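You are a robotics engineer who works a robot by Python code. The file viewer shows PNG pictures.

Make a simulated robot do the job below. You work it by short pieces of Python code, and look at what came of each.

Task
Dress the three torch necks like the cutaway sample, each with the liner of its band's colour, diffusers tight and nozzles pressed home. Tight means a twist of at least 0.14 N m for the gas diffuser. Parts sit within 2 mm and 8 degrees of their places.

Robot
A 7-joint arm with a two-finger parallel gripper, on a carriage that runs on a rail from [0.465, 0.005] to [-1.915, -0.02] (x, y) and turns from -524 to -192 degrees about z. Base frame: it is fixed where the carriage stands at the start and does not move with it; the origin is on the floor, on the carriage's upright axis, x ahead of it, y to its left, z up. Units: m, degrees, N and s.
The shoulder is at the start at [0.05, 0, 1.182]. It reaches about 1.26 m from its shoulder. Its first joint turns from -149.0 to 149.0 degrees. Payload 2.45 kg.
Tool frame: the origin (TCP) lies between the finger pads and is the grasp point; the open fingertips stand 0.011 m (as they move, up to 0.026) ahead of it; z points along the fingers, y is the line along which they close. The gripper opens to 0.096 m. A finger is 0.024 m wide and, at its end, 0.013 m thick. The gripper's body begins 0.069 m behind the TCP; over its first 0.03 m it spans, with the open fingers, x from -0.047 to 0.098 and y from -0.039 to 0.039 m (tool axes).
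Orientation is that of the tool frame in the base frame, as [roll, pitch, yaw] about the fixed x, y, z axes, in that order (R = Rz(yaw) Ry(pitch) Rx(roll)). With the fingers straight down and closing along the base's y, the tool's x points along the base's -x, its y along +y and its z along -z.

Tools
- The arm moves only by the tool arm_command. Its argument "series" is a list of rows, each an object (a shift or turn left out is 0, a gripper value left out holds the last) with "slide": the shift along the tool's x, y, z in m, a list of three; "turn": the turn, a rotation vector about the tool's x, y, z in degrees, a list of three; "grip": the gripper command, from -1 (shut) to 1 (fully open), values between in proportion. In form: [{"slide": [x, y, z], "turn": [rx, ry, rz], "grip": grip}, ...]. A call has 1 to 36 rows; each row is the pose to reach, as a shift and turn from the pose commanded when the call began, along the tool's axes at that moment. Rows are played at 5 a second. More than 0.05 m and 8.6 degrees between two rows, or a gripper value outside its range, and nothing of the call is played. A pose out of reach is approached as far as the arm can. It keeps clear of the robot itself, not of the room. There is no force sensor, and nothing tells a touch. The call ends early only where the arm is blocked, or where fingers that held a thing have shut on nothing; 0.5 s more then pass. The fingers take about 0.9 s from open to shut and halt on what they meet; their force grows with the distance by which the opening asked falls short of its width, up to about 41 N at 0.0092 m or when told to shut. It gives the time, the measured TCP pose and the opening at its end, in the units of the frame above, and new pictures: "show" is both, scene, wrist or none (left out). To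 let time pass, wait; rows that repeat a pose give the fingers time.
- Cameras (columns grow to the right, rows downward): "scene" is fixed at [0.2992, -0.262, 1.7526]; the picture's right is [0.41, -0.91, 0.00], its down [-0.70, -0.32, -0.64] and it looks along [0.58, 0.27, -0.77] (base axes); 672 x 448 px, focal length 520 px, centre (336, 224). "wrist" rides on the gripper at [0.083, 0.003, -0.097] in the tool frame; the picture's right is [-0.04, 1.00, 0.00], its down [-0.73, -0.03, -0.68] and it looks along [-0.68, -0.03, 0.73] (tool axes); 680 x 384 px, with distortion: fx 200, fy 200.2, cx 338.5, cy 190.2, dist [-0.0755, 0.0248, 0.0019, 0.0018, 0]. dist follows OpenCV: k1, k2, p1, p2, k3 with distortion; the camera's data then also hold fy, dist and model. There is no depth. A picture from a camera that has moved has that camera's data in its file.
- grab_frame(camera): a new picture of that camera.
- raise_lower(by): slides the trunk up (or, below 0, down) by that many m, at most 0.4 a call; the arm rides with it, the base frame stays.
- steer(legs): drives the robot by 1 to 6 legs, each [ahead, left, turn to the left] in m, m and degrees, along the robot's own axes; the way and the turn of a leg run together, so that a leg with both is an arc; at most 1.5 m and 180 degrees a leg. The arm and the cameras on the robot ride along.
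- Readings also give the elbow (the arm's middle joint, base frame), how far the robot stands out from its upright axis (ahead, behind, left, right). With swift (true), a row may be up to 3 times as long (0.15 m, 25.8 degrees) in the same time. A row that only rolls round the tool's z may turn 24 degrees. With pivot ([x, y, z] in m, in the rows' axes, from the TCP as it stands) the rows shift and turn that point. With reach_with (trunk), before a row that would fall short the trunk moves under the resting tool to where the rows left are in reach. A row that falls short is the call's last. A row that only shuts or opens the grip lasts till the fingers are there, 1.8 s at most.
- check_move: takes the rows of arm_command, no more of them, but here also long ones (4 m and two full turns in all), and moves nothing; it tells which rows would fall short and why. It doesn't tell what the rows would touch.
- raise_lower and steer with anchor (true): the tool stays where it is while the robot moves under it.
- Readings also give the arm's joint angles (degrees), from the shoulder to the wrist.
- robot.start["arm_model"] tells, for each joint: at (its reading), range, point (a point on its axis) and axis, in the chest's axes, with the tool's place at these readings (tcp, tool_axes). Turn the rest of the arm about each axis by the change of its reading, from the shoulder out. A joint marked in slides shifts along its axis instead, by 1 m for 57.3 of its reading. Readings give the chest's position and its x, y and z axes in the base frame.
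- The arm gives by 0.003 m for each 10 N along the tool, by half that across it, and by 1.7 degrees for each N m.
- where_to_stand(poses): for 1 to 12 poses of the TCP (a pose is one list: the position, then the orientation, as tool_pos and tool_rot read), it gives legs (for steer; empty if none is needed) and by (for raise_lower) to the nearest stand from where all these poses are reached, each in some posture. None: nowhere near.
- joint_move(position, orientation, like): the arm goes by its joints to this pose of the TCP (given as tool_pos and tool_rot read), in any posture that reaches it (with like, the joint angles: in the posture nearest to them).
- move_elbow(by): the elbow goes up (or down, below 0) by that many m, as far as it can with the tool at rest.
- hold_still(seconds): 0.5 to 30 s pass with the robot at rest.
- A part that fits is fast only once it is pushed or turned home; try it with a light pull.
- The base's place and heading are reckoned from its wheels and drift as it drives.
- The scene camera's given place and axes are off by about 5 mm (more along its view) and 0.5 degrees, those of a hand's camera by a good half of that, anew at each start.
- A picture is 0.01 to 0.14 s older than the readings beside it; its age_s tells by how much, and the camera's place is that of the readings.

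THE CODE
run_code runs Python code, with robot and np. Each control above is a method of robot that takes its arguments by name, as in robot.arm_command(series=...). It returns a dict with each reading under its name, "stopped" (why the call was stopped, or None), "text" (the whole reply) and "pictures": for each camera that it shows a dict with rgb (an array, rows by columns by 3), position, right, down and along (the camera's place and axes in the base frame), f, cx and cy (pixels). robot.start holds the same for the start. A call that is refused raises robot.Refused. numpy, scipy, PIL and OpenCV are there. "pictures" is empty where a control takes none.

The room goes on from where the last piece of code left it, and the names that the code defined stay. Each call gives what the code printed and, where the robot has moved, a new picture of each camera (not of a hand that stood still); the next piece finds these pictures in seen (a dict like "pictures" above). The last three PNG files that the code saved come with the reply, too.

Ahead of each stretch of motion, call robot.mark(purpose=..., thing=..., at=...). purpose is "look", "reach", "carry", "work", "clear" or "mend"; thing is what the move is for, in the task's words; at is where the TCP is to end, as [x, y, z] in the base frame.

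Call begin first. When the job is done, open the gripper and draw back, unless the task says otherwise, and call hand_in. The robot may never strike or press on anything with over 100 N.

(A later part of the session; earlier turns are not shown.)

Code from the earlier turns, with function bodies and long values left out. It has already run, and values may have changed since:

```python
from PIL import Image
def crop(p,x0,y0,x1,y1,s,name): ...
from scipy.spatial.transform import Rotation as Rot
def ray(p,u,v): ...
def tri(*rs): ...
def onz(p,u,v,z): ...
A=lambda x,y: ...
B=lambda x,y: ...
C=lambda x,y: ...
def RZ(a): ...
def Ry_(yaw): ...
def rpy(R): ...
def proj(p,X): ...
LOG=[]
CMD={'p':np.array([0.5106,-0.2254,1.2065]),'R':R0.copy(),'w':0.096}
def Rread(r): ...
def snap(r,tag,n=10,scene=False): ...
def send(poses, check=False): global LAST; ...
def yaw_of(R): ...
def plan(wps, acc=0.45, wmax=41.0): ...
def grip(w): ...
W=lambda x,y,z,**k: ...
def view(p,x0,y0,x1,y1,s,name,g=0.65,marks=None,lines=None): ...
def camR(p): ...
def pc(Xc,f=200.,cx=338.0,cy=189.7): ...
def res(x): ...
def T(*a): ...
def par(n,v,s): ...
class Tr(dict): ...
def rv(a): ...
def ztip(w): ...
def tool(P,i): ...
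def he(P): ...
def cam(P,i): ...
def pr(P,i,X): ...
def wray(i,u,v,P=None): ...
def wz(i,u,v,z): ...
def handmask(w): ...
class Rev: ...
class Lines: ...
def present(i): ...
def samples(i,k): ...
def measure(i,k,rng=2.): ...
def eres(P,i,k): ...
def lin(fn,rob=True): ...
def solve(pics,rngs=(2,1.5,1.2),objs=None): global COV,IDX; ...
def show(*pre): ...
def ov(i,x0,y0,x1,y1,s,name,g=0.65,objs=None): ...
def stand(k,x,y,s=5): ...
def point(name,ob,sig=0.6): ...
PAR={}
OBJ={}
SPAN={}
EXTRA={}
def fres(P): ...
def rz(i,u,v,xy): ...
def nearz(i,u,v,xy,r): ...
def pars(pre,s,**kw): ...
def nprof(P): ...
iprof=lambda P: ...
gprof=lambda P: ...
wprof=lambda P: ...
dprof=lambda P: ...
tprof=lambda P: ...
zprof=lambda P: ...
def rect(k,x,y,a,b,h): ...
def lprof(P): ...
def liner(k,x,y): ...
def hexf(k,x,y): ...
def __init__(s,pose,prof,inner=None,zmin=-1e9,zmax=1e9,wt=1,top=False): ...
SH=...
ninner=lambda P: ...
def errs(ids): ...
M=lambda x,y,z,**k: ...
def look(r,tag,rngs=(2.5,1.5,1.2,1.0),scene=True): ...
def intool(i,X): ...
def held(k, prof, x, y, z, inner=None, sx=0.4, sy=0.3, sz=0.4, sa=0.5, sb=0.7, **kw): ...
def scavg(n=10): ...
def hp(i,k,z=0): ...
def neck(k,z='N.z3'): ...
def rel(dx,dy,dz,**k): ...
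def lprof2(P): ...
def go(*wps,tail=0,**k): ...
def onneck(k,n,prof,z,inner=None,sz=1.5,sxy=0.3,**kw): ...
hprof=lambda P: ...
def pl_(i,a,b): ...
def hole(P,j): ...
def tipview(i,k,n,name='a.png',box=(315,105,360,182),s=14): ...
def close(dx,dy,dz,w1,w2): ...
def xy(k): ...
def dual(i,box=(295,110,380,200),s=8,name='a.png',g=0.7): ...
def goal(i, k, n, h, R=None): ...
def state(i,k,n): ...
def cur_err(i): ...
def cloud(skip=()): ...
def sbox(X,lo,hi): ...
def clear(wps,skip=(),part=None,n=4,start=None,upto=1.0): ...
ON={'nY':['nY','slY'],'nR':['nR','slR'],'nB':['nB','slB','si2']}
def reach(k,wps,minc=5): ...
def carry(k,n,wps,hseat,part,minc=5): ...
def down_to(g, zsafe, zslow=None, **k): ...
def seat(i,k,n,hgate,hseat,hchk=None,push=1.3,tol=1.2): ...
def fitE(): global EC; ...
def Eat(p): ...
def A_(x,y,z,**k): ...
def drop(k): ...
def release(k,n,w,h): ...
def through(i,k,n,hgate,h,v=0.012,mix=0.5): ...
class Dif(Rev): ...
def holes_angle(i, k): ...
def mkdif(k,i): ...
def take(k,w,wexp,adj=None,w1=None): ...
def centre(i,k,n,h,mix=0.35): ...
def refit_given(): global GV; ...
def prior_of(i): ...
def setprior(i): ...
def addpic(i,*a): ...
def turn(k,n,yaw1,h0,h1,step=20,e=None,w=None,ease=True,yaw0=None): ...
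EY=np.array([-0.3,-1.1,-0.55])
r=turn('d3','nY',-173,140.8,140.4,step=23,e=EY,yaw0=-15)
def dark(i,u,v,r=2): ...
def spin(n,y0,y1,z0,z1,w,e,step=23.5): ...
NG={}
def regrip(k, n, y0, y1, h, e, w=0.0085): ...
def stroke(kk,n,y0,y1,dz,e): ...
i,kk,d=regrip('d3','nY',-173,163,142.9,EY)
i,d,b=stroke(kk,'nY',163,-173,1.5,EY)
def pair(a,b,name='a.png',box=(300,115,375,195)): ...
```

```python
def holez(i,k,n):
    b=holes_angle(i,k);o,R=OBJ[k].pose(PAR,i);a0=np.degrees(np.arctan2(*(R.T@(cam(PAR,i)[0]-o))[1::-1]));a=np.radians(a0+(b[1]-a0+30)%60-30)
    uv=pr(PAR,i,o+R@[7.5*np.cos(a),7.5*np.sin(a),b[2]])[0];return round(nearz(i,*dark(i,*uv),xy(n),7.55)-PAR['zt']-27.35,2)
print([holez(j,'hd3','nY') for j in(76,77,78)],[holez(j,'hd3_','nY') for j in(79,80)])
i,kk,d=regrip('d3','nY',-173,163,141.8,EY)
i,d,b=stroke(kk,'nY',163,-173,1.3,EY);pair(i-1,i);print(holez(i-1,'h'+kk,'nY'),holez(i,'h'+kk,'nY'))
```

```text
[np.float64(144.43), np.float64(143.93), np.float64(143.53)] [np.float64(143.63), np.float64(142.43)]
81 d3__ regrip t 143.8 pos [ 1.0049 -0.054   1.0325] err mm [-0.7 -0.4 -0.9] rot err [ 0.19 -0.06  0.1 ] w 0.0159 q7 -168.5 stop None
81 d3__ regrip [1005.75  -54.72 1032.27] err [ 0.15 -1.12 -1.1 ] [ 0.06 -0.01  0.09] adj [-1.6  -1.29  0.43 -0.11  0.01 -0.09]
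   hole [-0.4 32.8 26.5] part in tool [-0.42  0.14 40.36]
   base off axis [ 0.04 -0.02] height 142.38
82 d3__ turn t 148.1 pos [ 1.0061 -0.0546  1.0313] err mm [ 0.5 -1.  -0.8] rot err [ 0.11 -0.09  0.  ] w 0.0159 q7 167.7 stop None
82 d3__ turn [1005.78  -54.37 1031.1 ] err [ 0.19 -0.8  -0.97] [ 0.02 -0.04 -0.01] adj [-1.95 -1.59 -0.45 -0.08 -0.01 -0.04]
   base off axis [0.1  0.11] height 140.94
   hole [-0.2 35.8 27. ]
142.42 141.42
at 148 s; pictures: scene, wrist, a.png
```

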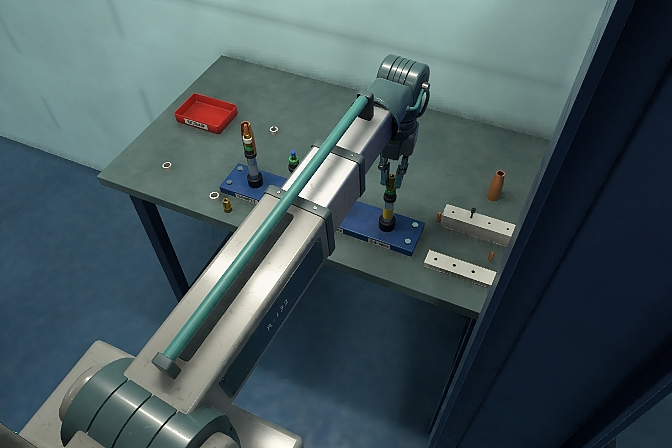

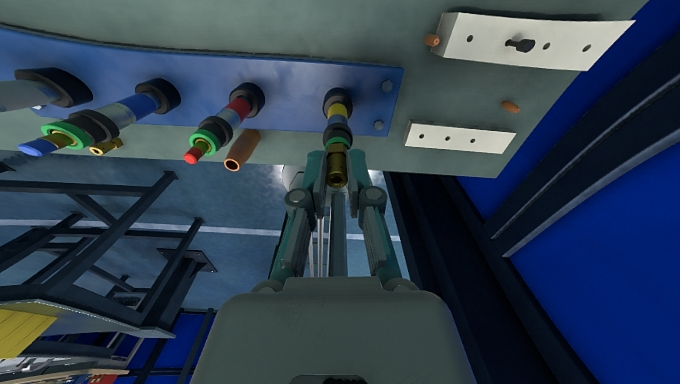

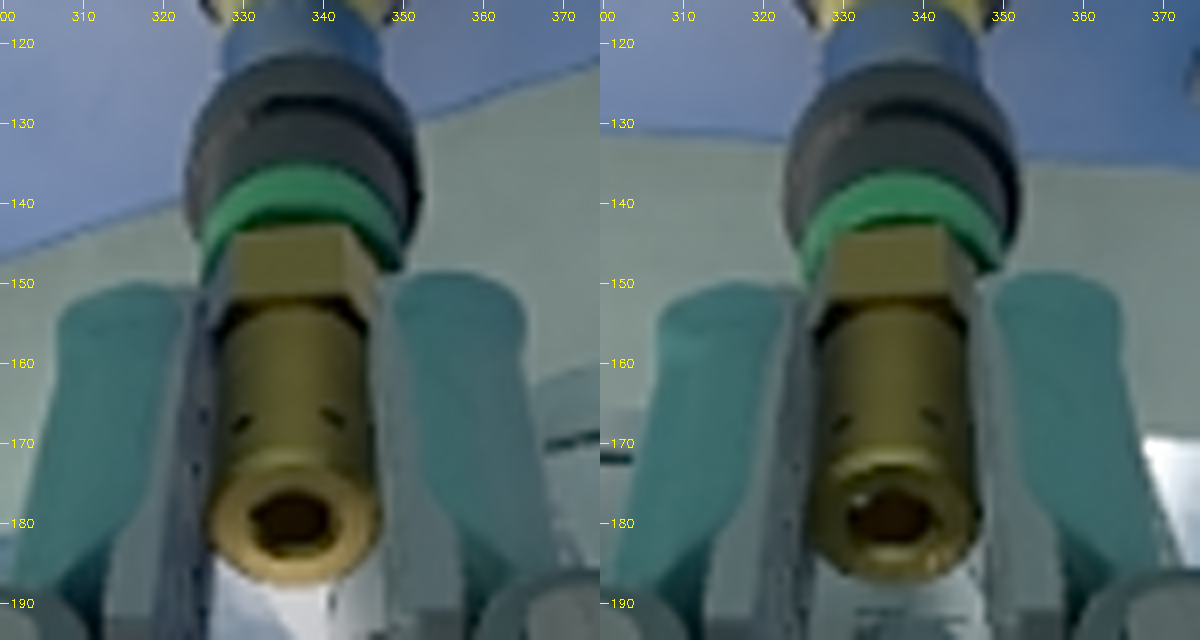

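```python
i,kk,d=regrip('d3','nY',-173,163,141.2,EY);i0=i;b0=holes_angle(i,'h'+kk)[1];y=163
for y1 in (20,-30,-80,-128,-173):
    i,d,b=stroke(kk,'nY',y,y1,1.25*(y-y1)/360,EY);y=y1;slip=(b[1]-b0+8)%60-8;print('   yaw',y,'slip',slip,'z',holez(i,'h'+kk,'nY'),LAST['stopped'])
    if slip>8 or LAST['stopped']: break
pair(i0,i)
```

```text
83 d3___ regrip t 154.0 pos [ 1.0048 -0.0546  1.0326] err mm [-0.8 -1.  -0.2] rot err [ 0.07 -0.12  0.1 ] w 0.0147 q7 -168.5 stop None
83 d3___ regrip [1004.75  -54.37 1032.83] err [-0.85 -0.81  0.05] [ 0.11 -0.05  0.07] adj [-2.32 -0.93  0.14 -0.02  0.04 -0.08]
   hole [-0.5 54.8 26. ] part in tool [ 0.65  0.17 41.76]
   base off axis [ 0.05 -0.  ] height 141.54
84 d3___ turn t 156.2 pos [ 1.0054 -0.0543  1.0321] err mm [-0.2 -0.8 -0.2] rot err [-0.06 -0.13 -0.1 ] w 0.0147 q7 -25.2 stop None
84 d3___ turn [1005.66  -54.55 1032.32] err [ 0.05 -1.    0.04] [-0.04 -0.13 -0.03] adj [-0.22 -0.48  0.42  0.01  0.02  0.02]
   base off axis [-0.28 -0.02] height 141.07
   hole [-0.6 54.8 26.5]
   yaw 20 slip -0.017594065669129577 z 140.42 None
85 d3___ turn t 157.4 pos [ 1.0054 -0.0547  1.0319] err mm [-0.2 -1.2 -0.2] rot err [-0.05 -0.09  0.1 ] w 0.0147 q7 24.6 stop None
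85 d3___ turn [1005.59  -54.82 1032.1 ] err [-0.02 -1.28 -0.01] [-0.12 -0.08  0.08] adj [ 0.47 -1.22  0.61 -0.04 -0.01 -0.03]
   base off axis [-0.19  0.22] height 140.67
   hole [-0.4 54.9 26.5]
   yaw -30 slip 0.04187895723620727 z 140.13 None
86 d3___ turn t 158.8 pos [ 1.0055 -0.0541  1.0314] err mm [-0.1 -0.6 -0.5] rot err [-0.21  0.06 -0.2 ] w 0.0147 q7 74.8 stop None
86 d3___ turn [1005.25  -54.87 1031.94] err [-0.36 -1.35  0.01] [-0.18  0.02 -0.11] adj [-0.15 -1.81  0.1   0.   -0.06  0.02]
   base off axis [-0.04  0.32] height 140.41
   hole [-0.3 54.8 27. ]
   yaw -80 slip 0.002173208702146212 z 139.94 None
87 d3___ turn t 160.1 pos [ 1.0052 -0.054   1.0312] err mm [-0.4 -0.5 -0.6] rot err [ 0.06  0.08 -0.2 ] w 0.0147 q7 122.9 stop None
87 d3___ turn [1004.9   -54.84 1031.86] err [-0.71 -1.32  0.09] [-0.04  0.1  -0.2 ] adj [-0.89 -1.83  0.24 -0.06 -0.05 -0.02]
   base off axis [0.08 0.17] height 140.33
   hole [-0.4 54.8 27. ]
   yaw -128 slip 0.013238313387631706 z 140.13 None
88 d3___ turn t 161.2 pos [ 1.005  -0.0538  1.031 ] err mm [-0.6 -0.3 -0.6] rot err [-0.01  0.1  -0.3 ] w 0.0147 q7 168.0 stop None
88 d3___ turn [1004.85  -54.4  1031.58] err [-0.76 -0.89 -0.03] [ 0.03  0.1  -0.3 ] adj [-2.19 -1.72  0.28 -0.   -0.03 -0.04]
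   base off axis [0.13 0.11] height 140.01
   hole [-0.4 55.8 27. ]
   yaw -173 slip 0.9908421204911804 z 139.95 None
at 161 s; pictures: scene, wrist, a.png
```

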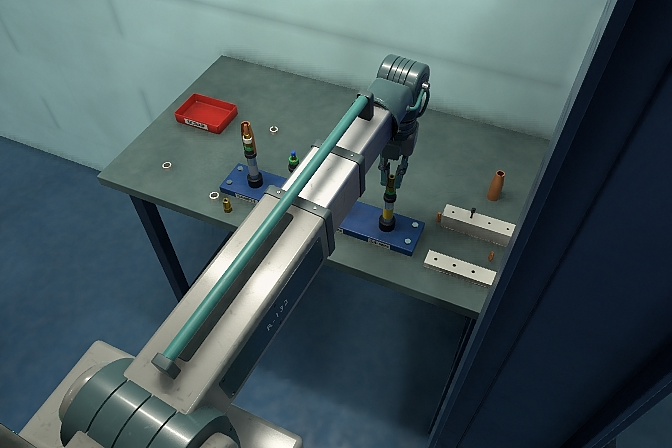

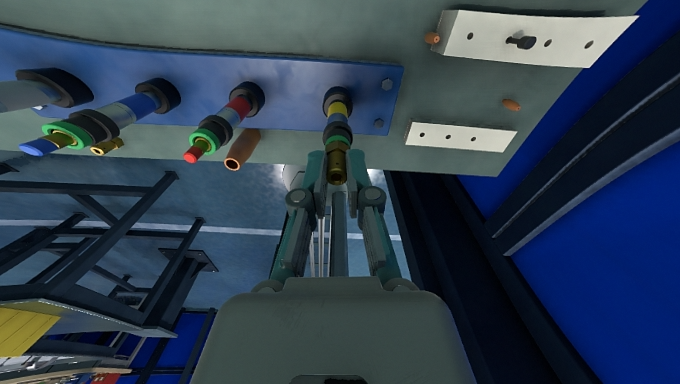

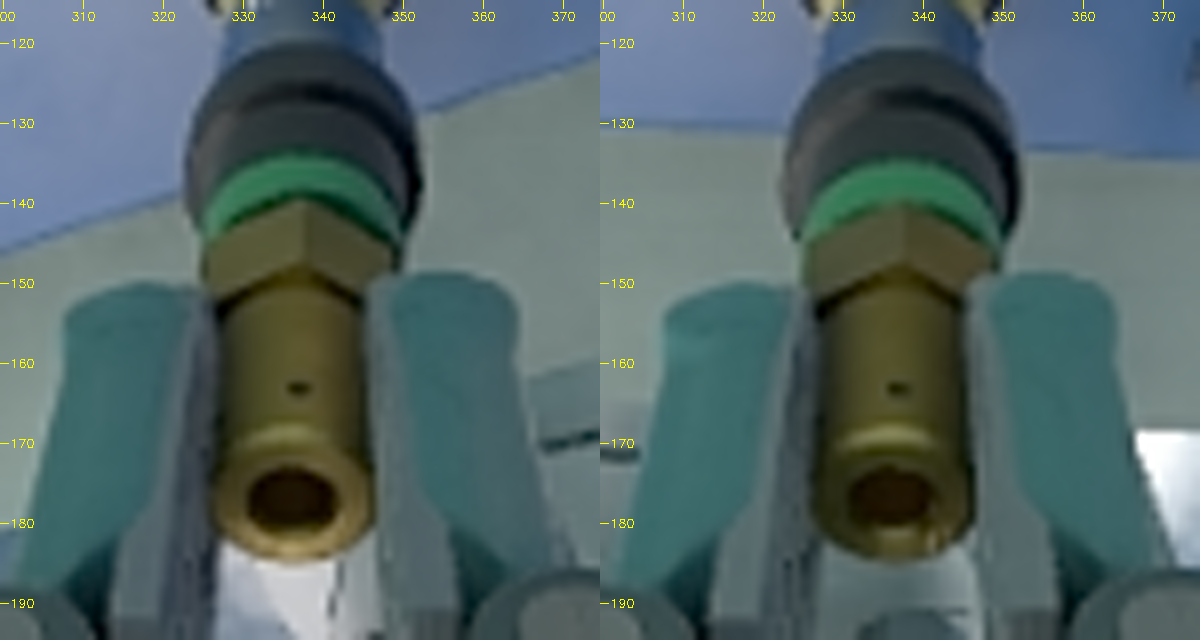

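```python
i,kk,d=regrip('d3','nY',-173,130,139.9,EY);i0=i;b0=holes_angle(i,'h'+kk)[1];y=130
for y1 in (85,40,-5,-50,-95):
    i,d,b=stroke(kk,'nY',y,y1,1.25*(y-y1)/360,EY);y=y1;slip=(b[1]-b0+8)%60-8;print('   yaw',y,'slip',slip,'z',holez(i,'h'+kk,'nY'),LAST['stopped'])
    if slip>5 or LAST['stopped']: break
pair(i0,i)
```

```text
89 d3____ regrip t 166.1 pos [ 1.0049 -0.0539  1.0304] err mm [-0.7 -0.4 -1. ] rot err [0.1  0.35 0.1 ] w 0.015 q7 -135.4 stop None
89 d3____ regrip [1004.76  -53.68 1030.53] err [-0.86 -0.19 -0.92] [0.17 0.23 0.06] adj [-1.56  0.    0.21  0.   -0.04 -0.09]
   hole [-0.5 48.5 26. ] part in tool [ 1.3   0.08 40.55]
   base off axis [ 0.06 -0.01] height 140.49
90 d3____ turn t 167.3 pos [ 1.0052 -0.0543  1.0314] err mm [-0.4 -0.8  0.1] rot err [ 0.39 -0.13 -0.1 ] w 0.015 q7 -90.2 stop None
90 d3____ turn [1005.42  -53.75 1030.38] err [-0.2  -0.26 -0.92] [ 0.31 -0.05 -0.1 ] adj [-0.82  0.72 -0.45 -0.06  0.04 -0.01]
   base off axis [-0.13 -0.23] height 140.23
   hole [-0.5 49.9 26.5]
   yaw 85 slip 1.3235046175815057 z 139.67 None
91 d3____ turn t 168.4 pos [ 1.0073 -0.0537  1.0296] err mm [ 1.7 -0.2 -1.5] rot err [ 0.28 -0.02  0.  ] w 0.015 q7 -45.4 stop None
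91 d3____ turn [1006.13  -54.09 1030.21] err [ 0.52 -0.59 -0.92] [ 0.25 -0.    0.05] adj [-0.7   0.41  0.87 -0.04 -0.    0.  ]
   base off axis [-0.35 -0.08] height 140.11
   hole [-0.5 49.9 26.5]
   yaw 40 slip 1.325703076981796 z 139.57 None
92 d3____ turn t 169.5 pos [ 1.0061 -0.0546  1.0302] err mm [ 0.5 -1.1 -0.8] rot err [ 0.19 -0.12  0.3 ] w 0.015 q7 -0.6 stop None
92 d3____ turn [1006.14  -54.8  1030.08] err [ 0.53 -1.3  -0.9 ] [ 0.11 -0.11  0.27] adj [-0.02 -0.03  0.58  0.02 -0.06 -0.04]
   base off axis [-0.47  0.14] height 140.04
   hole [-0.5 49.9 27. ]
   yaw -5 slip 1.3193410452211367 z 139.38 None
93 d3____ turn t 170.6 pos [ 1.0054 -0.0539  1.03  ] err mm [-0.2 -0.4 -0.8] rot err [ 0.05 -0.22  0.2 ] w 0.0145 q7 44.4 stop None
93 d3____ turn [1004.93  -54.31 1029.98] err [-0.69 -0.81 -0.84] [-0.03 -0.11  0.24] adj [-0.24 -1.37  0.34 -0.04  0.08  0.  ]
   base off axis [-1.1   1.42] height 140.07
   hole [-0.3 26.9 28.5]
   yaw -50 slip 38.35920844274801 z 139.18 None
at 171 s; pictures: scene, wrist, a.png
```

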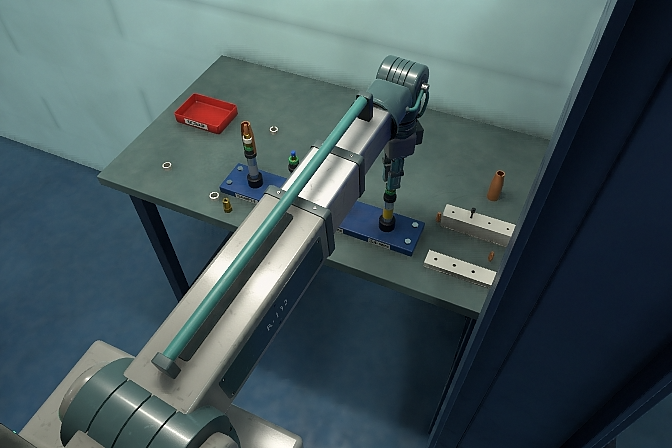

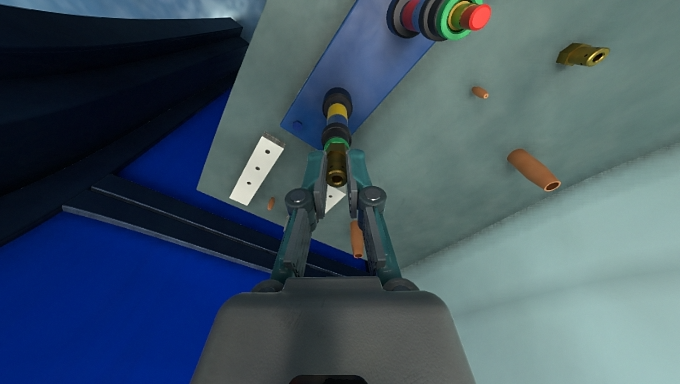

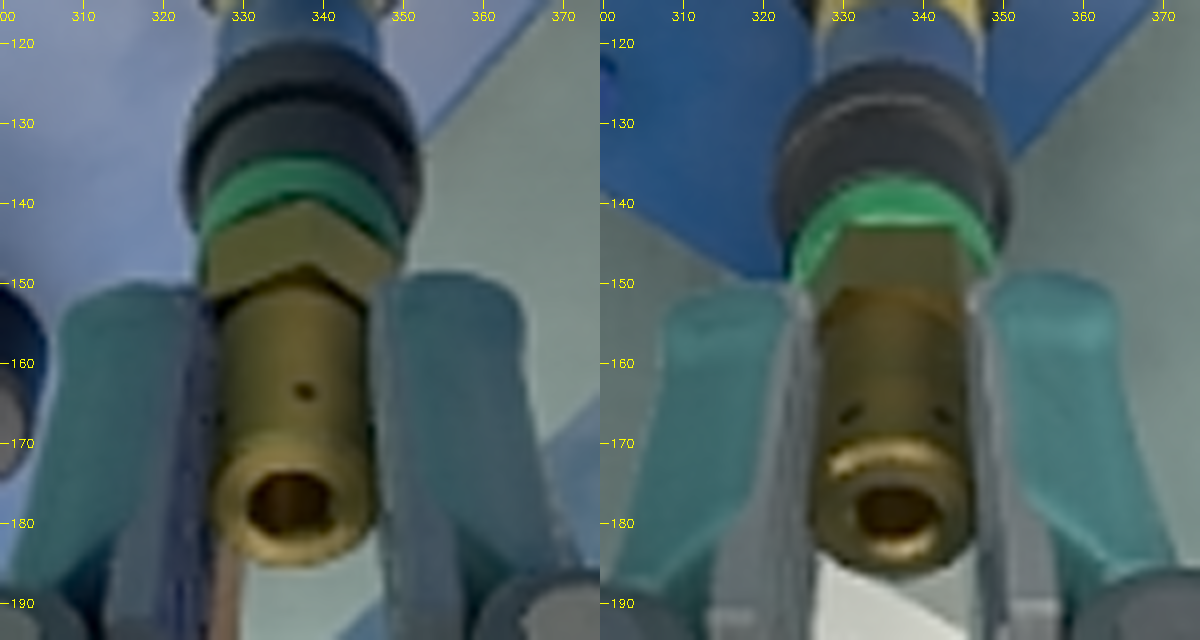

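```python
drop('h'+kk);solve([93],(1,))
onneck('sd3','nY',dprof,139.4,inner=SH['d'][1]);SPAN['sd3']=(93,1e9);SPAN['h'+kk]=(89,92);OBJ['sd3'].zmin=13;solve([93],(1.5,1));print(holes_angle(92,'sd3'),holes_angle(93,'sd3'))
z=CMD['p'][2]*1e3+EY[2]
r=send([(CMD['p'],CMD['R'],0.0)]+spin('nY',-50,-72,z,z,0.0,EY,step=8));i=look(r,'d3 tight');print(holes_angle(i,'sd3'));show('sd3');pair(i-1,i)
```

```text
(np.float32(-0.4731998), np.float64(45.20002514373667), np.float64(27.5)) (np.float32(-0.30285478), np.float64(39.17691021345203), np.float64(27.0))
94 d3 tight t 172.3 pos [ 1.0055 -0.0541  1.03  ] err mm [-0.1 -0.6 -0.8] rot err [ 0.22 -0.03  0.7 ] w 0.0148 q7 66.0 stop None
94 d3 tight [1005.13  -54.43 1029.92] err [-0.49 -0.93 -0.9 ] [ 0.06 -0.05  0.67] adj [-0.16 -1.48  0.44 -0.07 -0.05  0.01]
(np.float32(-0.3638618), np.float64(14.56183467339099), np.float64(27.5))
sd3.x=0.01(0.16)  sd3.y=0.12(0.23)  sd3.z=139.33(0.34)
at 172 s; pictures: scene, wrist, a.png
```

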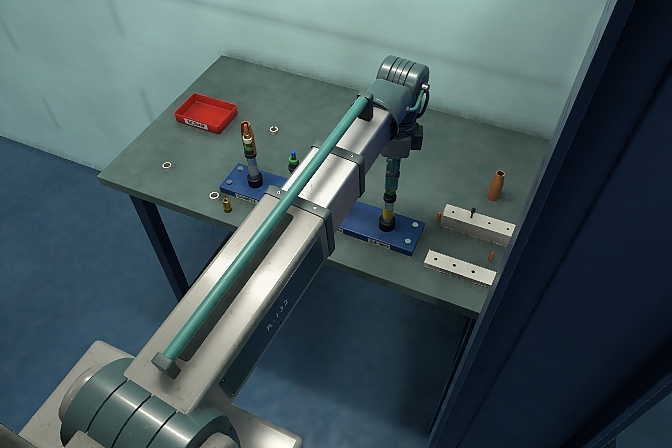

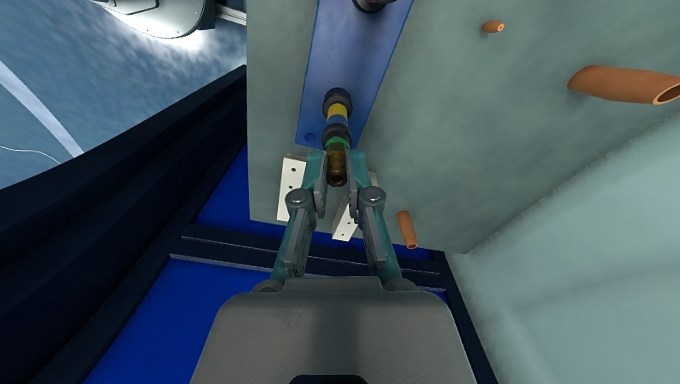

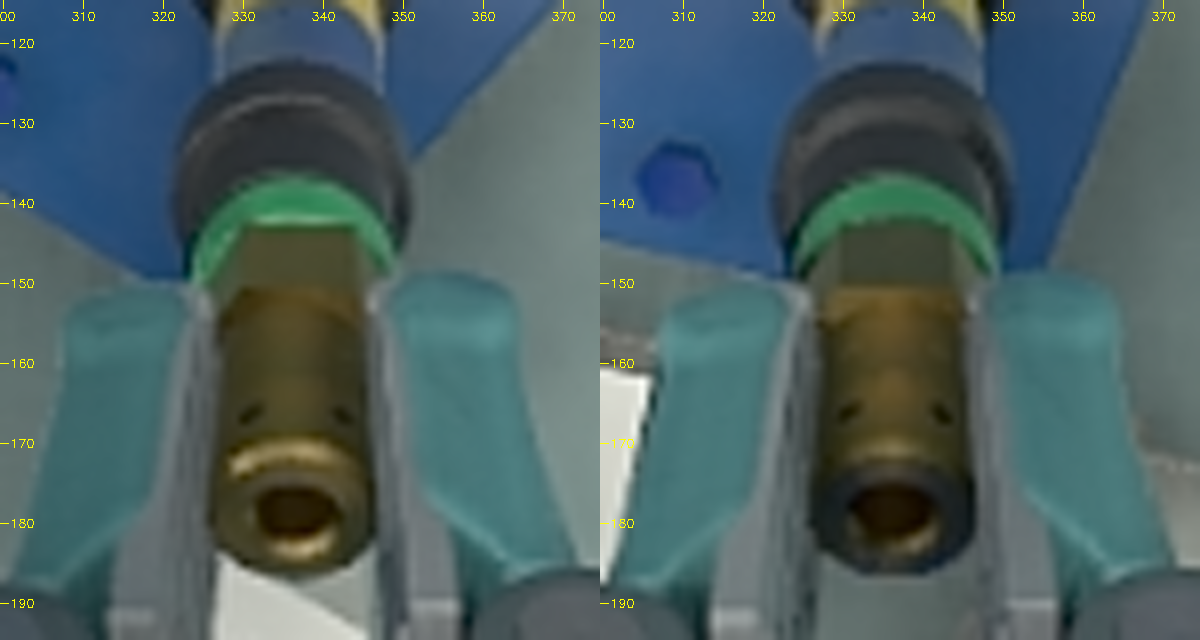

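```python
robot.mark(purpose='clear',thing='gas diffuser',at=[float(x) for x in CMD['p']+[0,0,0.035]])
r=grip(0.032);i=look(r,'rel d3');print(mkdif('sd3',i));solve([93,94,i],(1,));show('sd3');ON['nY'].append('sd3');dual(i,name='b.png')
plan.__defaults__=(0.45,95.)
fitE()
p=xy('d2');zg=PAR['zt']+41.8
wps=[rel(0,0,38,r=0.012),A_(1085,20,1062,yaw=-30,r=0.05),A_(p[0],p[1],985,yaw=30,r=0.05),A_(p[0],p[1],zg+35,yaw=40,r=0.008),A_(p[0],p[1],zg,v=0.07)]
try: i,X=reach('d2',wps)
except robot.Refused as ex:
    print(ex);plan.__defaults__=(0.45,41.);i,X=reach('d2',wps)
dual(i)
```

```text
95 rel d3 t 173.1 pos [ 1.0042 -0.0559  1.0296] err mm [-1.4 -2.4 -1.2] rot err [ 0.13 -0.06 -0.  ] w 0.0315 q7 66.6 stop None
95 rel d3 [1005.04  -55.   1029.79] err [-0.58 -1.51 -1.03] [ 0.07 -0.09  0.02] adj [ 0.92 -0.91  0.24 -0.03 -0.08 -0.01]
(np.float32(-0.43502414), np.float64(20.0846968331345), np.float64(27.0))
sd3.x=0.03(0.10)  sd3.y=0.08(0.18)  sd3.z=139.35(0.27)  sd3.ang=21.59(1.86)
[[-0.0775 -1.0252 -0.5004]
 [ 0.4574  0.7329  0.3409]
 [ 0.4651  0.1567  0.1591]
 [ 0.2182 -0.2609 -0.2657]] [0.7258 0.5348 0.5916]
rows 13 clearance [(('finger', 'sd3'), (7.9, [1006.0, -54.0, 1048.0])), (('finger', 'slY'), (11.5, [1005.0, -54.0, 1034.0])), (('finger', 'nY'), (13.5, [1005.0, -54.0, 1034.0])), (('finger', 'sg3'), (19.2, [1005.0, -54.0, 1034.0]))]
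row 3 steps farther than a row can; nothing moved
rows 19 clearance [(('finger', 'sd3'), (7.9, [1006.0, -54.0, 1048.0])), (('finger', 'slY'), (11.5, [1005.0, -54.0, 1034.0])), (('finger', 'nY'), (13.6, [1005.0, -54.0, 1034.0])), (('finger', 'sg3'), (19.3, [1005.0, -54.0, 1034.0]))]
96 at d2 t 177.5 pos [1.1875 0.1546 0.8893] err mm [-1.4 -1.5 -1.9] rot err [0.08 0.06 0.  ] w 0.0315 q7 -29.3 stop None
96 at d2 [1188.39  154.99  889.43] err [-0.46 -1.09 -1.8 ] [ 0.01  0.07 -0.1 ] adj [ 0.59  0.33 -0.01  0.01  0.01 -0.07]
   part in tool [-1.33  0.17 39.92]
at 178 s; pictures: scene, wrist, b.png, a.png
```

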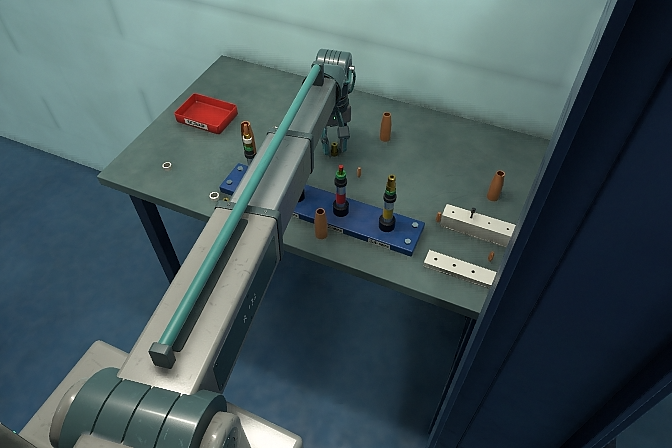

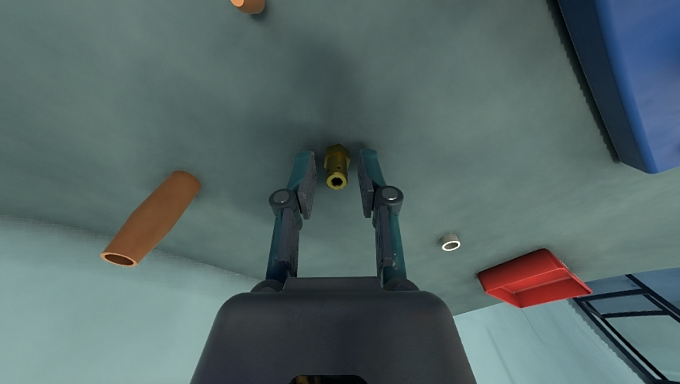

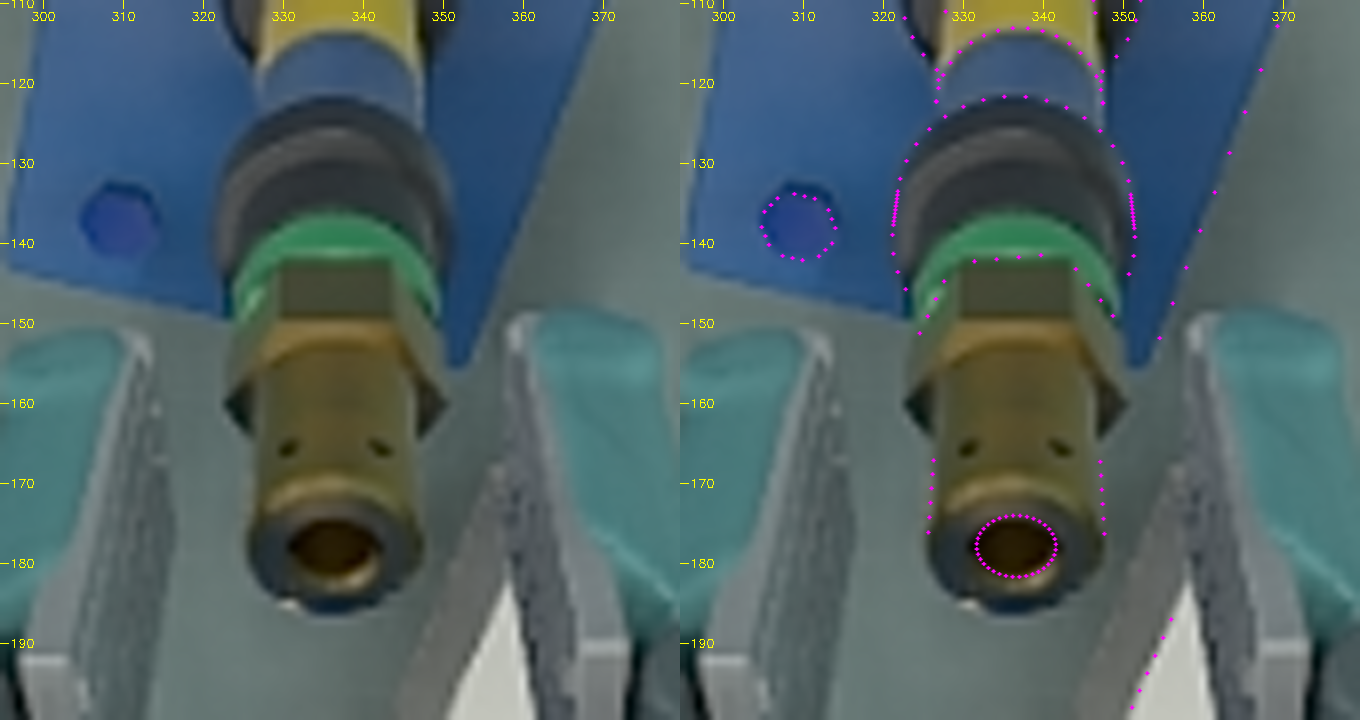

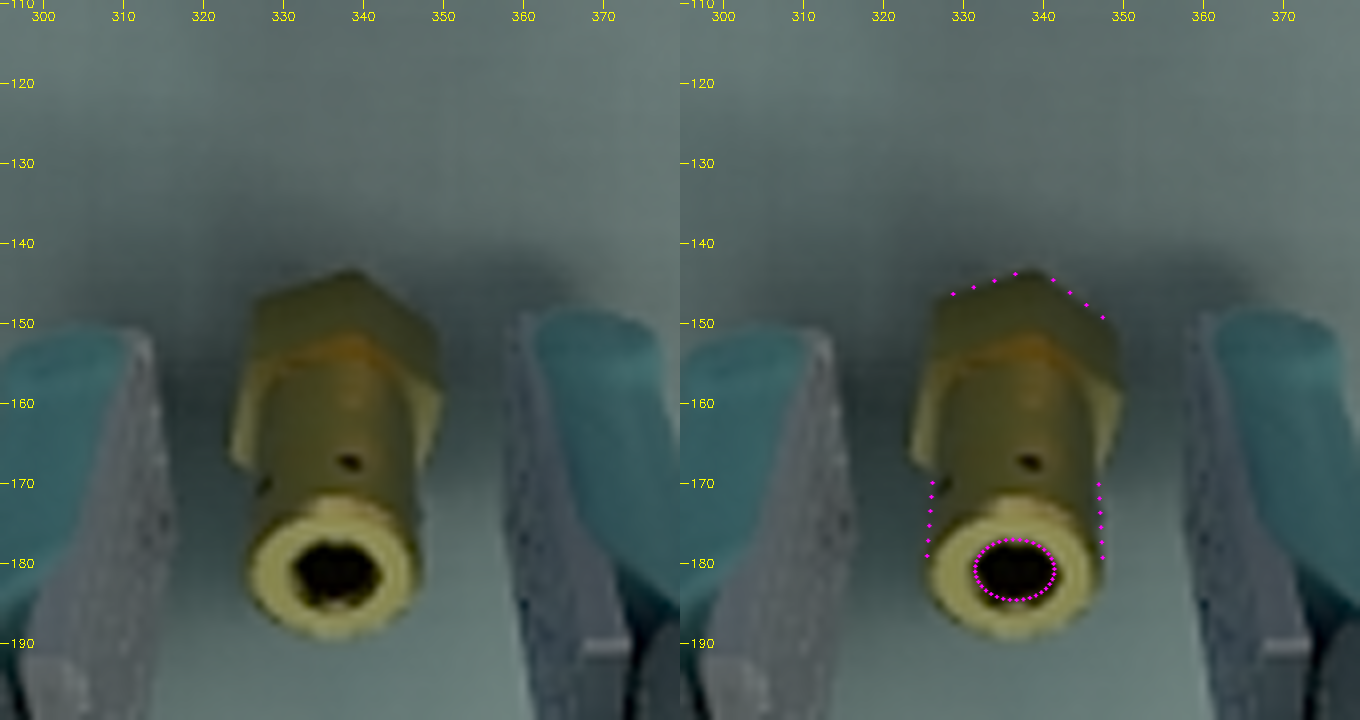

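```python
def start_dif(i,d,k,n,Y0,e):
    if np.hypot(*d[:2])>1.6: i,d=centre(i,k,n,161,mix=0.5)
    i,d=through(i,k,n,159,153,mix=0.5);assert d[2]<156
    robot.mark(purpose='work',thing='gas diffuser',at=[float(x) for x in goal(i,k,n,139.4)/1e3])
    r=turn(k,n,Y0-25,150.5,145,step=6,e=e,yaw0=Y0);i=look(r,k+' on');d=state(i,k,n)
    return i,d
ER=np.array([-0.1,-0.9,-0.55])
i=take('d2',0.0085,15,adj=(0.6,0.4,0.9),w1=0.024)
g=goal(i,'d2','nR',162,R=Ry_(173))
i,d=carry('d2','nR',[rel(0,0,110,yaw=85,r=0.06)]+[A_(g[0],g[1],g[2]+24,yaw=165,r=0.018),A_(*g,yaw=173,v=0.04)],140,(10.8,42,7.5))
try: i,d=start_dif(i,d,'d2','nR',173,ER)
finally: dual(len(LOG)-1)
```

```text
97 grip d2 t 178.9 pos [1.1882 0.1562 0.8905] err mm [-1.3 -0.3 -1.6] rot err [0.08 0.06 0.  ] w 0.0151 q7 -29.3 stop None
(np.float32(-0.5817833), np.float64(44.75444632703915), np.float64(27.0))
97 grip d2 [1188.41  154.99  890.29] err [-1.05 -1.49 -1.83] [ 0.02  0.06 -0.1 ] adj [ 0.21 -0.    0.25 -0.01 -0.01 -0.09]
hd2.x=-1.22(0.23)  hd2.y=0.03(0.24)  hd2.z=40.78(0.39)  hd2.a=0.02(0.40)  hd2.b=0.26(0.42)  hd2.ang=46.35(4.45)
before [-1.337   0.1504 40.8249] width 0.0151
rows 18 clearance []
98 d2 gate t 183.1 pos [1.0043 0.0547 1.0528] err mm [-1.1 -1.6 -0. ] rot err [ 0.2  -0.02  0.  ] w 0.0151 q7 -168.4 stop None
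98 d2 gate [1004.44   54.86 1052.85] err [-0.96 -1.44  0.02] [ 0.22 -0.09  0.06] adj [-1.55 -0.28 -0.1  -0.03 -0.02 -0.02]
hd2.x=-1.15(0.18)  hd2.y=-0.02(0.20)  hd2.z=40.76(0.39)  hd2.a=0.02(0.34)  hd2.b=0.33(0.33)  hd2.ang=46.56(3.12)
   base off axis [-0.77 -0.17] height 162.56
99 d2 in t 184.4 pos [1.005  0.0551 1.0438] err mm [-0.7 -1.2 -0. ] rot err [ 0.3  -0.04 -0.1 ] w 0.0151 q7 -168.4 stop None
99 d2 in [1005.55   55.31 1043.56] err [-0.16 -0.97 -0.25] [ 0.24 -0.11 -0.01] adj [-1.35 -0.68  0.17 -0.05 -0.02 -0.02]
   base off axis [0.5 0.3] height 153.29
100 d2 on t 185.9 pos [1.005  0.0554 1.0352] err mm [-0.1 -0.3 -0.6] rot err [0.05 0.08 0.1 ] w 0.0151 q7 -143.4 stop None
100 d2 on [1004.98   54.84 1034.87] err [-0.09 -0.83 -0.95] [0.13 0.04 0.05] adj [-1.65 -0.89  0.18  0.02 -0.01 -0.06]
   base off axis [0.09 0.05] height 144.63
at 186 s; pictures: scene, wrist, a.png
```

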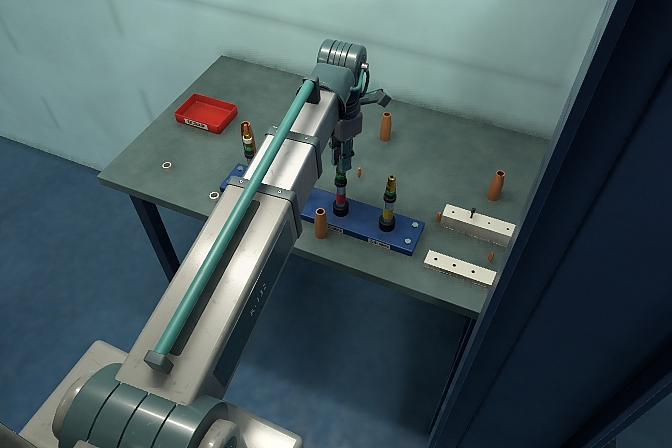

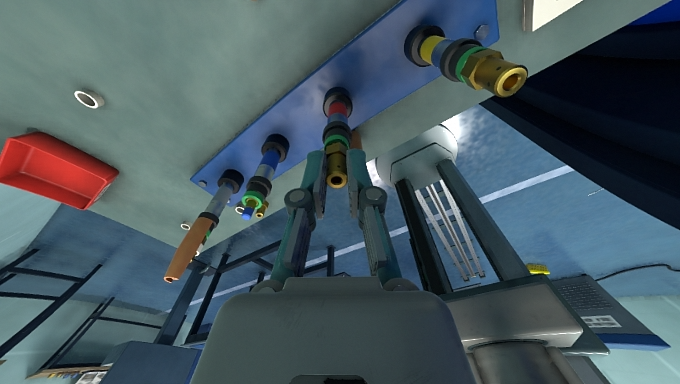

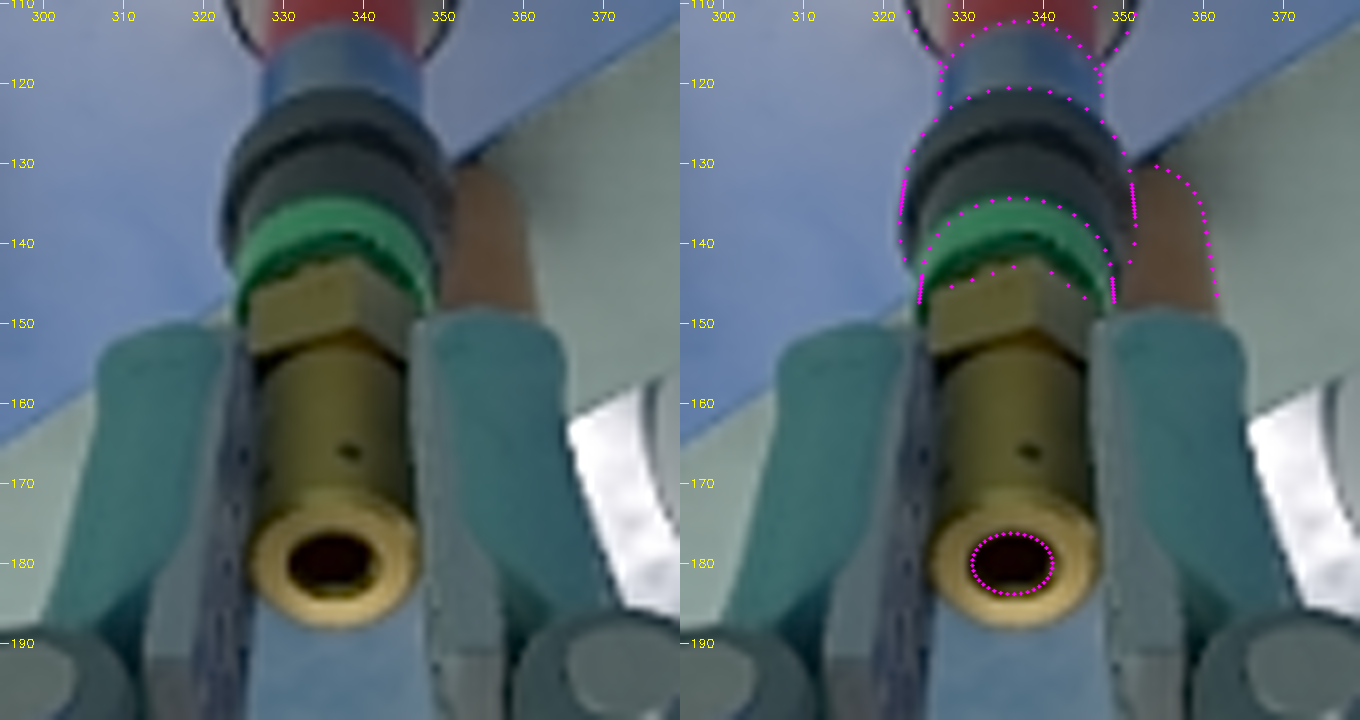

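```python
def run_down(k,n,Y0,Y1,e):
    r=turn(k,n,Y1,141.6,140.6,step=23,e=e,yaw0=Y0-25);i=look(r,k+' turn');d=state(i,k,n);h=d[2];print('   holez',holez(i,'h'+k,n),holes_angle(i,'h'+k),PAR['h'+k+'.ang'])
    assert h<143.6
    for s in range(3):
        i,kk,d=regrip(k,n,Y1,Y0,h+0.3,e);b0=holes_angle(i,'h'+kk)[1];z0=tool(PAR,i)[0][2]
        i,d,b=stroke(kk,n,Y0,Y1,1.2,e);slip=(b[1]-b0+8)%60-8;dz=z0-tool(PAR,i)[0][2];h-=1.17
        print('   slip',slip,'sank',dz,'holez',holez(i,'h'+kk,n))
        if slip>6 or dz<0.75 or LAST['stopped']: break
    return i,kk,h
i,kk,h=run_down('d2','nR',173,-164,ER);pair(i-1,i)
```

```text
Traceback (most recent call last):
  File "code70", line 11, in <module>
    i,kk,h=run_down('d2','nR',173,-164,ER);pair(i-1,i)
           ~~~~~~~~^^^^^^^^^^^^^^^^^^^^^^^
  File "code70", line 3, in run_down
    r=turn(k,n,Y1,141.6,140.6,step=23,e=e,yaw0=Y0-25);i=look(r,k+' turn');d=state(i,k,n);h=d[2];print('   holez',holez(i,'h'+k,n),holes_angle(i,'h'+k),PAR['h'+k+'.ang'])
  File "code58", line 10, in turn
    r=send(ps)
  File "code5", line 21, in send
    r=robot.arm_command(series=rows)
Refused: row 1 steps farther than a row can; nothing moved
at 186 s; pictures: scene, wrist
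```

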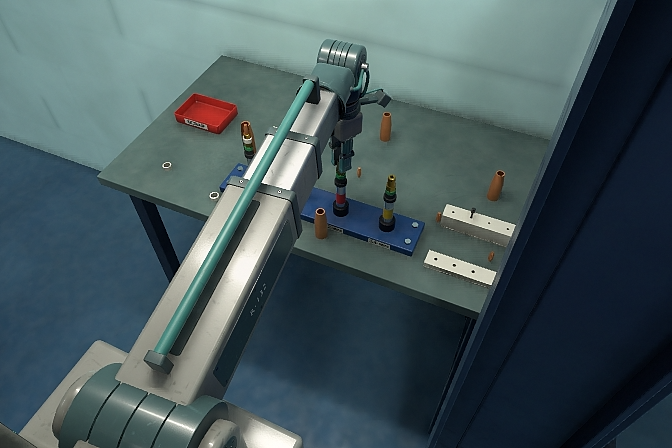

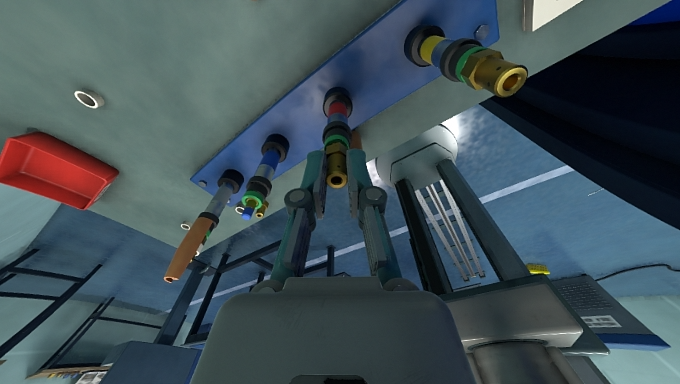

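```python
def turn(k,n,yaw1,h0,h1,step=20,e=None,yaw0=None):
    y0=yaw0;c=np.array([PAR['h'+k+'.'+q] for q in 'xyz']);seq=[]
    if step>8: y0-=4;seq.append((y0,h0))
    nn=int(np.ceil(abs(yaw1-y0)/step))+1;wt=np.ones(nn);wt[0]=wt[-1]=0.5
    seq+=[(y0+(yaw1-y0)*t,h0+(h1-h0)*t) for t in np.cumsum(wt)/wt.sum()]
    r=send([((np.r_[xy(n),PAR['zt']+h]-Ry_(y)@c-e)/1e3,Ry_(y),CMD['w']) for y,h in seq])
    if r['stopped']: raise RuntimeError('stopped')
    return r
i,kk,h=run_down('d2','nR',173,-164,ER);pair(i-1,i)
```

```text
101 d2 turn t 189.7 pos [1.0052 0.0552 1.0325] err mm [ 0.1 -1.3  1.1] rot err [ 0.03 -0.1  -0.3 ] w 0.0147 q7 168.9 stop None
101 d2 turn [1004.57   55.67 1032.24] err [-0.49 -0.82  0.85] [ 0.09 -0.15 -0.12] adj [-1.54 -1.49  0.12  0.02 -0.02  0.07]
   base off axis [-0.26  0.19] height 142.01
   holez 143.4 (np.float32(-0.42978305), np.float64(3.767539880353496), np.float64(27.5)) 48.490050007994036
102 d2_ regrip t 195.0 pos [1.0023 0.0565 1.032 ] err mm [-1.9  0.3 -1.9] rot err [ 0.2  -0.02  0.1 ] w 0.0154 q7 -168.4 stop None
102 d2_ regrip [1002.81   55.55 1033.12] err [-1.39 -0.7  -0.78] [ 0.17 -0.08  0.05] adj [-1.8  -1.4   0.06 -0.04 -0.03 -0.06]
   hole [-0.2 28.8 26.5] part in tool [ 1.32  0.13 40.35]
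   base off axis [0.05 0.02] height 143.24
103 d2_ turn t 198.8 pos [1.0033 0.0546 1.0319] err mm [-0.9 -1.7 -0.8] rot err [ 0.06 -0.19 -0.  ] w 0.0154 q7 168.7 stop None
103 d2_ turn [1002.79   55.1  1031.93] err [-1.41 -1.16 -0.77] [ 0.06 -0.21  0.05] adj [-1.69 -0.83  0.09  0.   -0.04 -0.02]
   base off axis [0.15 0.05] height 141.88
   hole [-0.2 28.8 27. ]
   slip -0.04518708694769202 sank 1.189526556447845 holez 141.31
104 d2__ regrip t 204.1 pos [1.0037 0.0552 1.0326] err mm [-0.5 -1.1 -0.1] rot err [0.11 0.09 0.2 ] w 0.0141 q7 -168.5 stop None
104 d2__ regrip [1003.05   55.5  1032.8 ] err [-1.15 -0.75  0.07] [0.12 0.07 0.15] adj [-1.79 -0.48  0.51  0.   -0.01 -0.08]
   hole [-0.3 53.7 26. ] part in tool [ 1.17  0.09 40.98]
   base off axis [0.05 0.01] height 142.27
105 d2__ turn t 207.9 pos [1.0037 0.0545 1.0316] err mm [-0.5 -1.7  0.1] rot err [ 0.15 -0.16  0.  ] w 0.0141 q7 168.7 stop None
105 d2__ turn [1003.     55.14 1031.52] err [-1.2 -1.1 -0. ] [ 0.1  -0.17 -0.01] adj [-2.34 -1.04  0.31 -0.07  0.02  0.  ]
   base off axis [0.13 0.11] height 140.86
   hole [-0.3 53.8 27. ]
   slip 0.005781116450947366 sank 1.2785131020261815 holez 141.02
106 d2___ regrip t 212.8 pos [1.0037 0.0549 1.0312] err mm [-0.5 -1.3 -0.3] rot err [ 0.24  0.27 -0.1 ] w 0.0158 q7 -168.3 stop None
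106 d2___ regrip [1003.06   55.5  1031.11] err [-1.16 -0.74 -0.44] [0.22 0.22 0.  ] adj [-2.62 -0.92  0.24 -0.04 -0.03  0.01]
   hole [-0.3 17.8 26. ] part in tool [ 1.3   0.16 40.32]
   base off axis [0.05 0.  ] height 141.29
107 d2___ turn t 216.6 pos [1.0032 0.0554 1.0296] err mm [-1.  -0.8 -0.7] rot err [-0.22  0.04 -0.1 ] w 0.0154 q7 168.8 stop None
107 d2___ turn [1003.07   55.25 1029.86] err [-1.16 -0.99 -0.49] [-0.13  0.08 -0.06] adj [-1.57 -1.42  0.61 -0.   -0.01  0.02]
   base off axis [0.19 0.07] height 139.82
   hole [-0.2 16.7 27. ]
   slip -0.05620880588182331 sank 1.249029686001677 holez 139.65
at 217 s; pictures: scene, wrist, a.png
```

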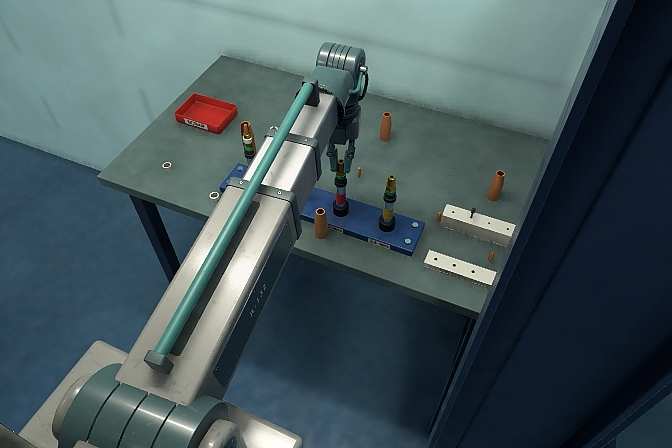

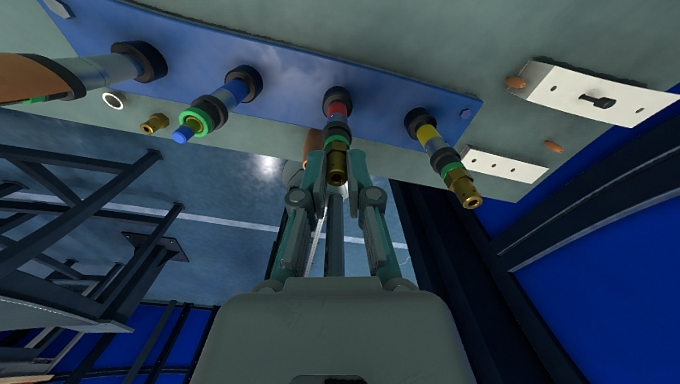

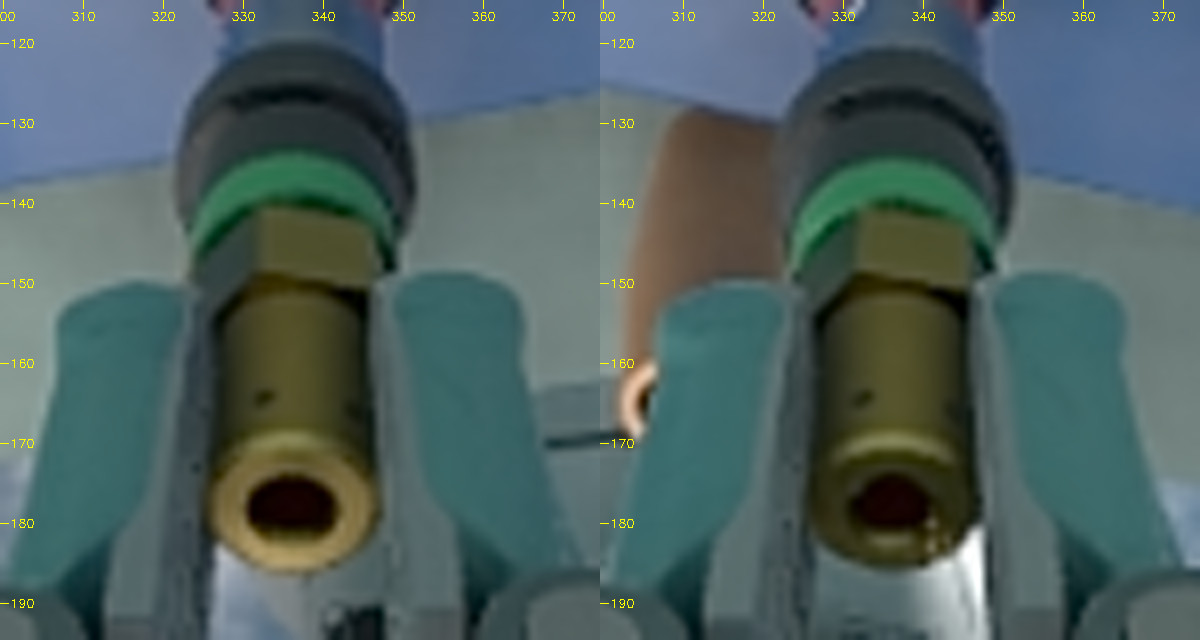

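```python
def twist(i): return Rot.from_matrix(tool(PAR,i)[1]@LOG[i]['cR'].T).as_rotvec(degrees=True)[2]
def tighten(k,n,Y0,Y1,e,h,first=120):
    i,kk,d=regrip(k,n,Y1,Y0,h,e,w=0.0);i0=i;b0=holes_angle(i,'h'+kk)[1];y=Y0;drop('h'+kk)
    for s in range(10):
        z=CMD['p'][2]*1e3+e[2];ps=[]
        if s==0: ps=spin(n,y,y-first,z,z-first*1.25/360,0.0,e);y-=first;z-=first*1.25/360
        ps+=spin(n,y,y-21,z,z-0.07,0.0,e,step=7);y-=21
        r=send(ps);i=look(r,kk+' tighten');b=holes_angle(i,'h'+kk);slip=(b[1]-b0+8)%60-8
        print('   yaw',y,'twist',round(twist(i),2),'slip',round(slip,1),'holez',holez(i,'h'+kk,n))
        if twist(i)>0.55 or slip>7 or r['stopped'] or y-21<Y1: break
    pair(i0,i);return i,kk,y
i,kk,y=tighten('d2','nR',173,-164,ER,140.1)
```

```text
108 d2____ regrip t 221.6 pos [1.0025 0.0549 1.0313] err mm [-1.7 -1.3 -0.4] rot err [ 0.1  -0.01  0.2 ] w 0.0143 q7 -168.4 stop None
108 d2____ regrip [1002.94   55.59 1031.25] err [-1.29 -0.65 -0.4 ] [ 0.05 -0.02  0.12] adj [-1.85 -0.89  0.65 -0.06 -0.04 -0.04]
   hole [-0.3 38.8 26. ] part in tool [ 1.23  0.13 41.37]
   base off axis [0.03 0.01] height 140.37
109 d2____ tighten t 224.4 pos [1.0041 0.0575 1.0311] err mm [-0.1  1.3 -0.1] rot err [ 0.05 -0.08  0.3 ] w 0.0143 q7 -27.6 stop None
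109 d2____ tighten [1005.13   55.87 1030.73] err [ 0.9  -0.37 -0.44] [ 0.07 -0.09  0.35] adj [ 0.26 -0.67 -0.07  0.03  0.01 -0.01]
   yaw 32 twist 0.35 slip -1.0 holez 139.31
110 d2____ tighten t 225.7 pos [1.0041 0.057  1.031 ] err mm [-0.1  0.7 -0.1] rot err [ 0.14 -0.18  0.5 ] w 0.0143 q7 -6.9 stop None
110 d2____ tighten [1004.99   55.41 1030.69] err [ 0.76 -0.84 -0.4 ] [ 0.15 -0.12  0.6 ] adj [ 0.62 -1.16  0.61  0.01  0.03  0.02]
   yaw 11 twist 0.6 slip 3.0 holez 139.23
at 226 s; pictures: scene, wrist, a.png
```

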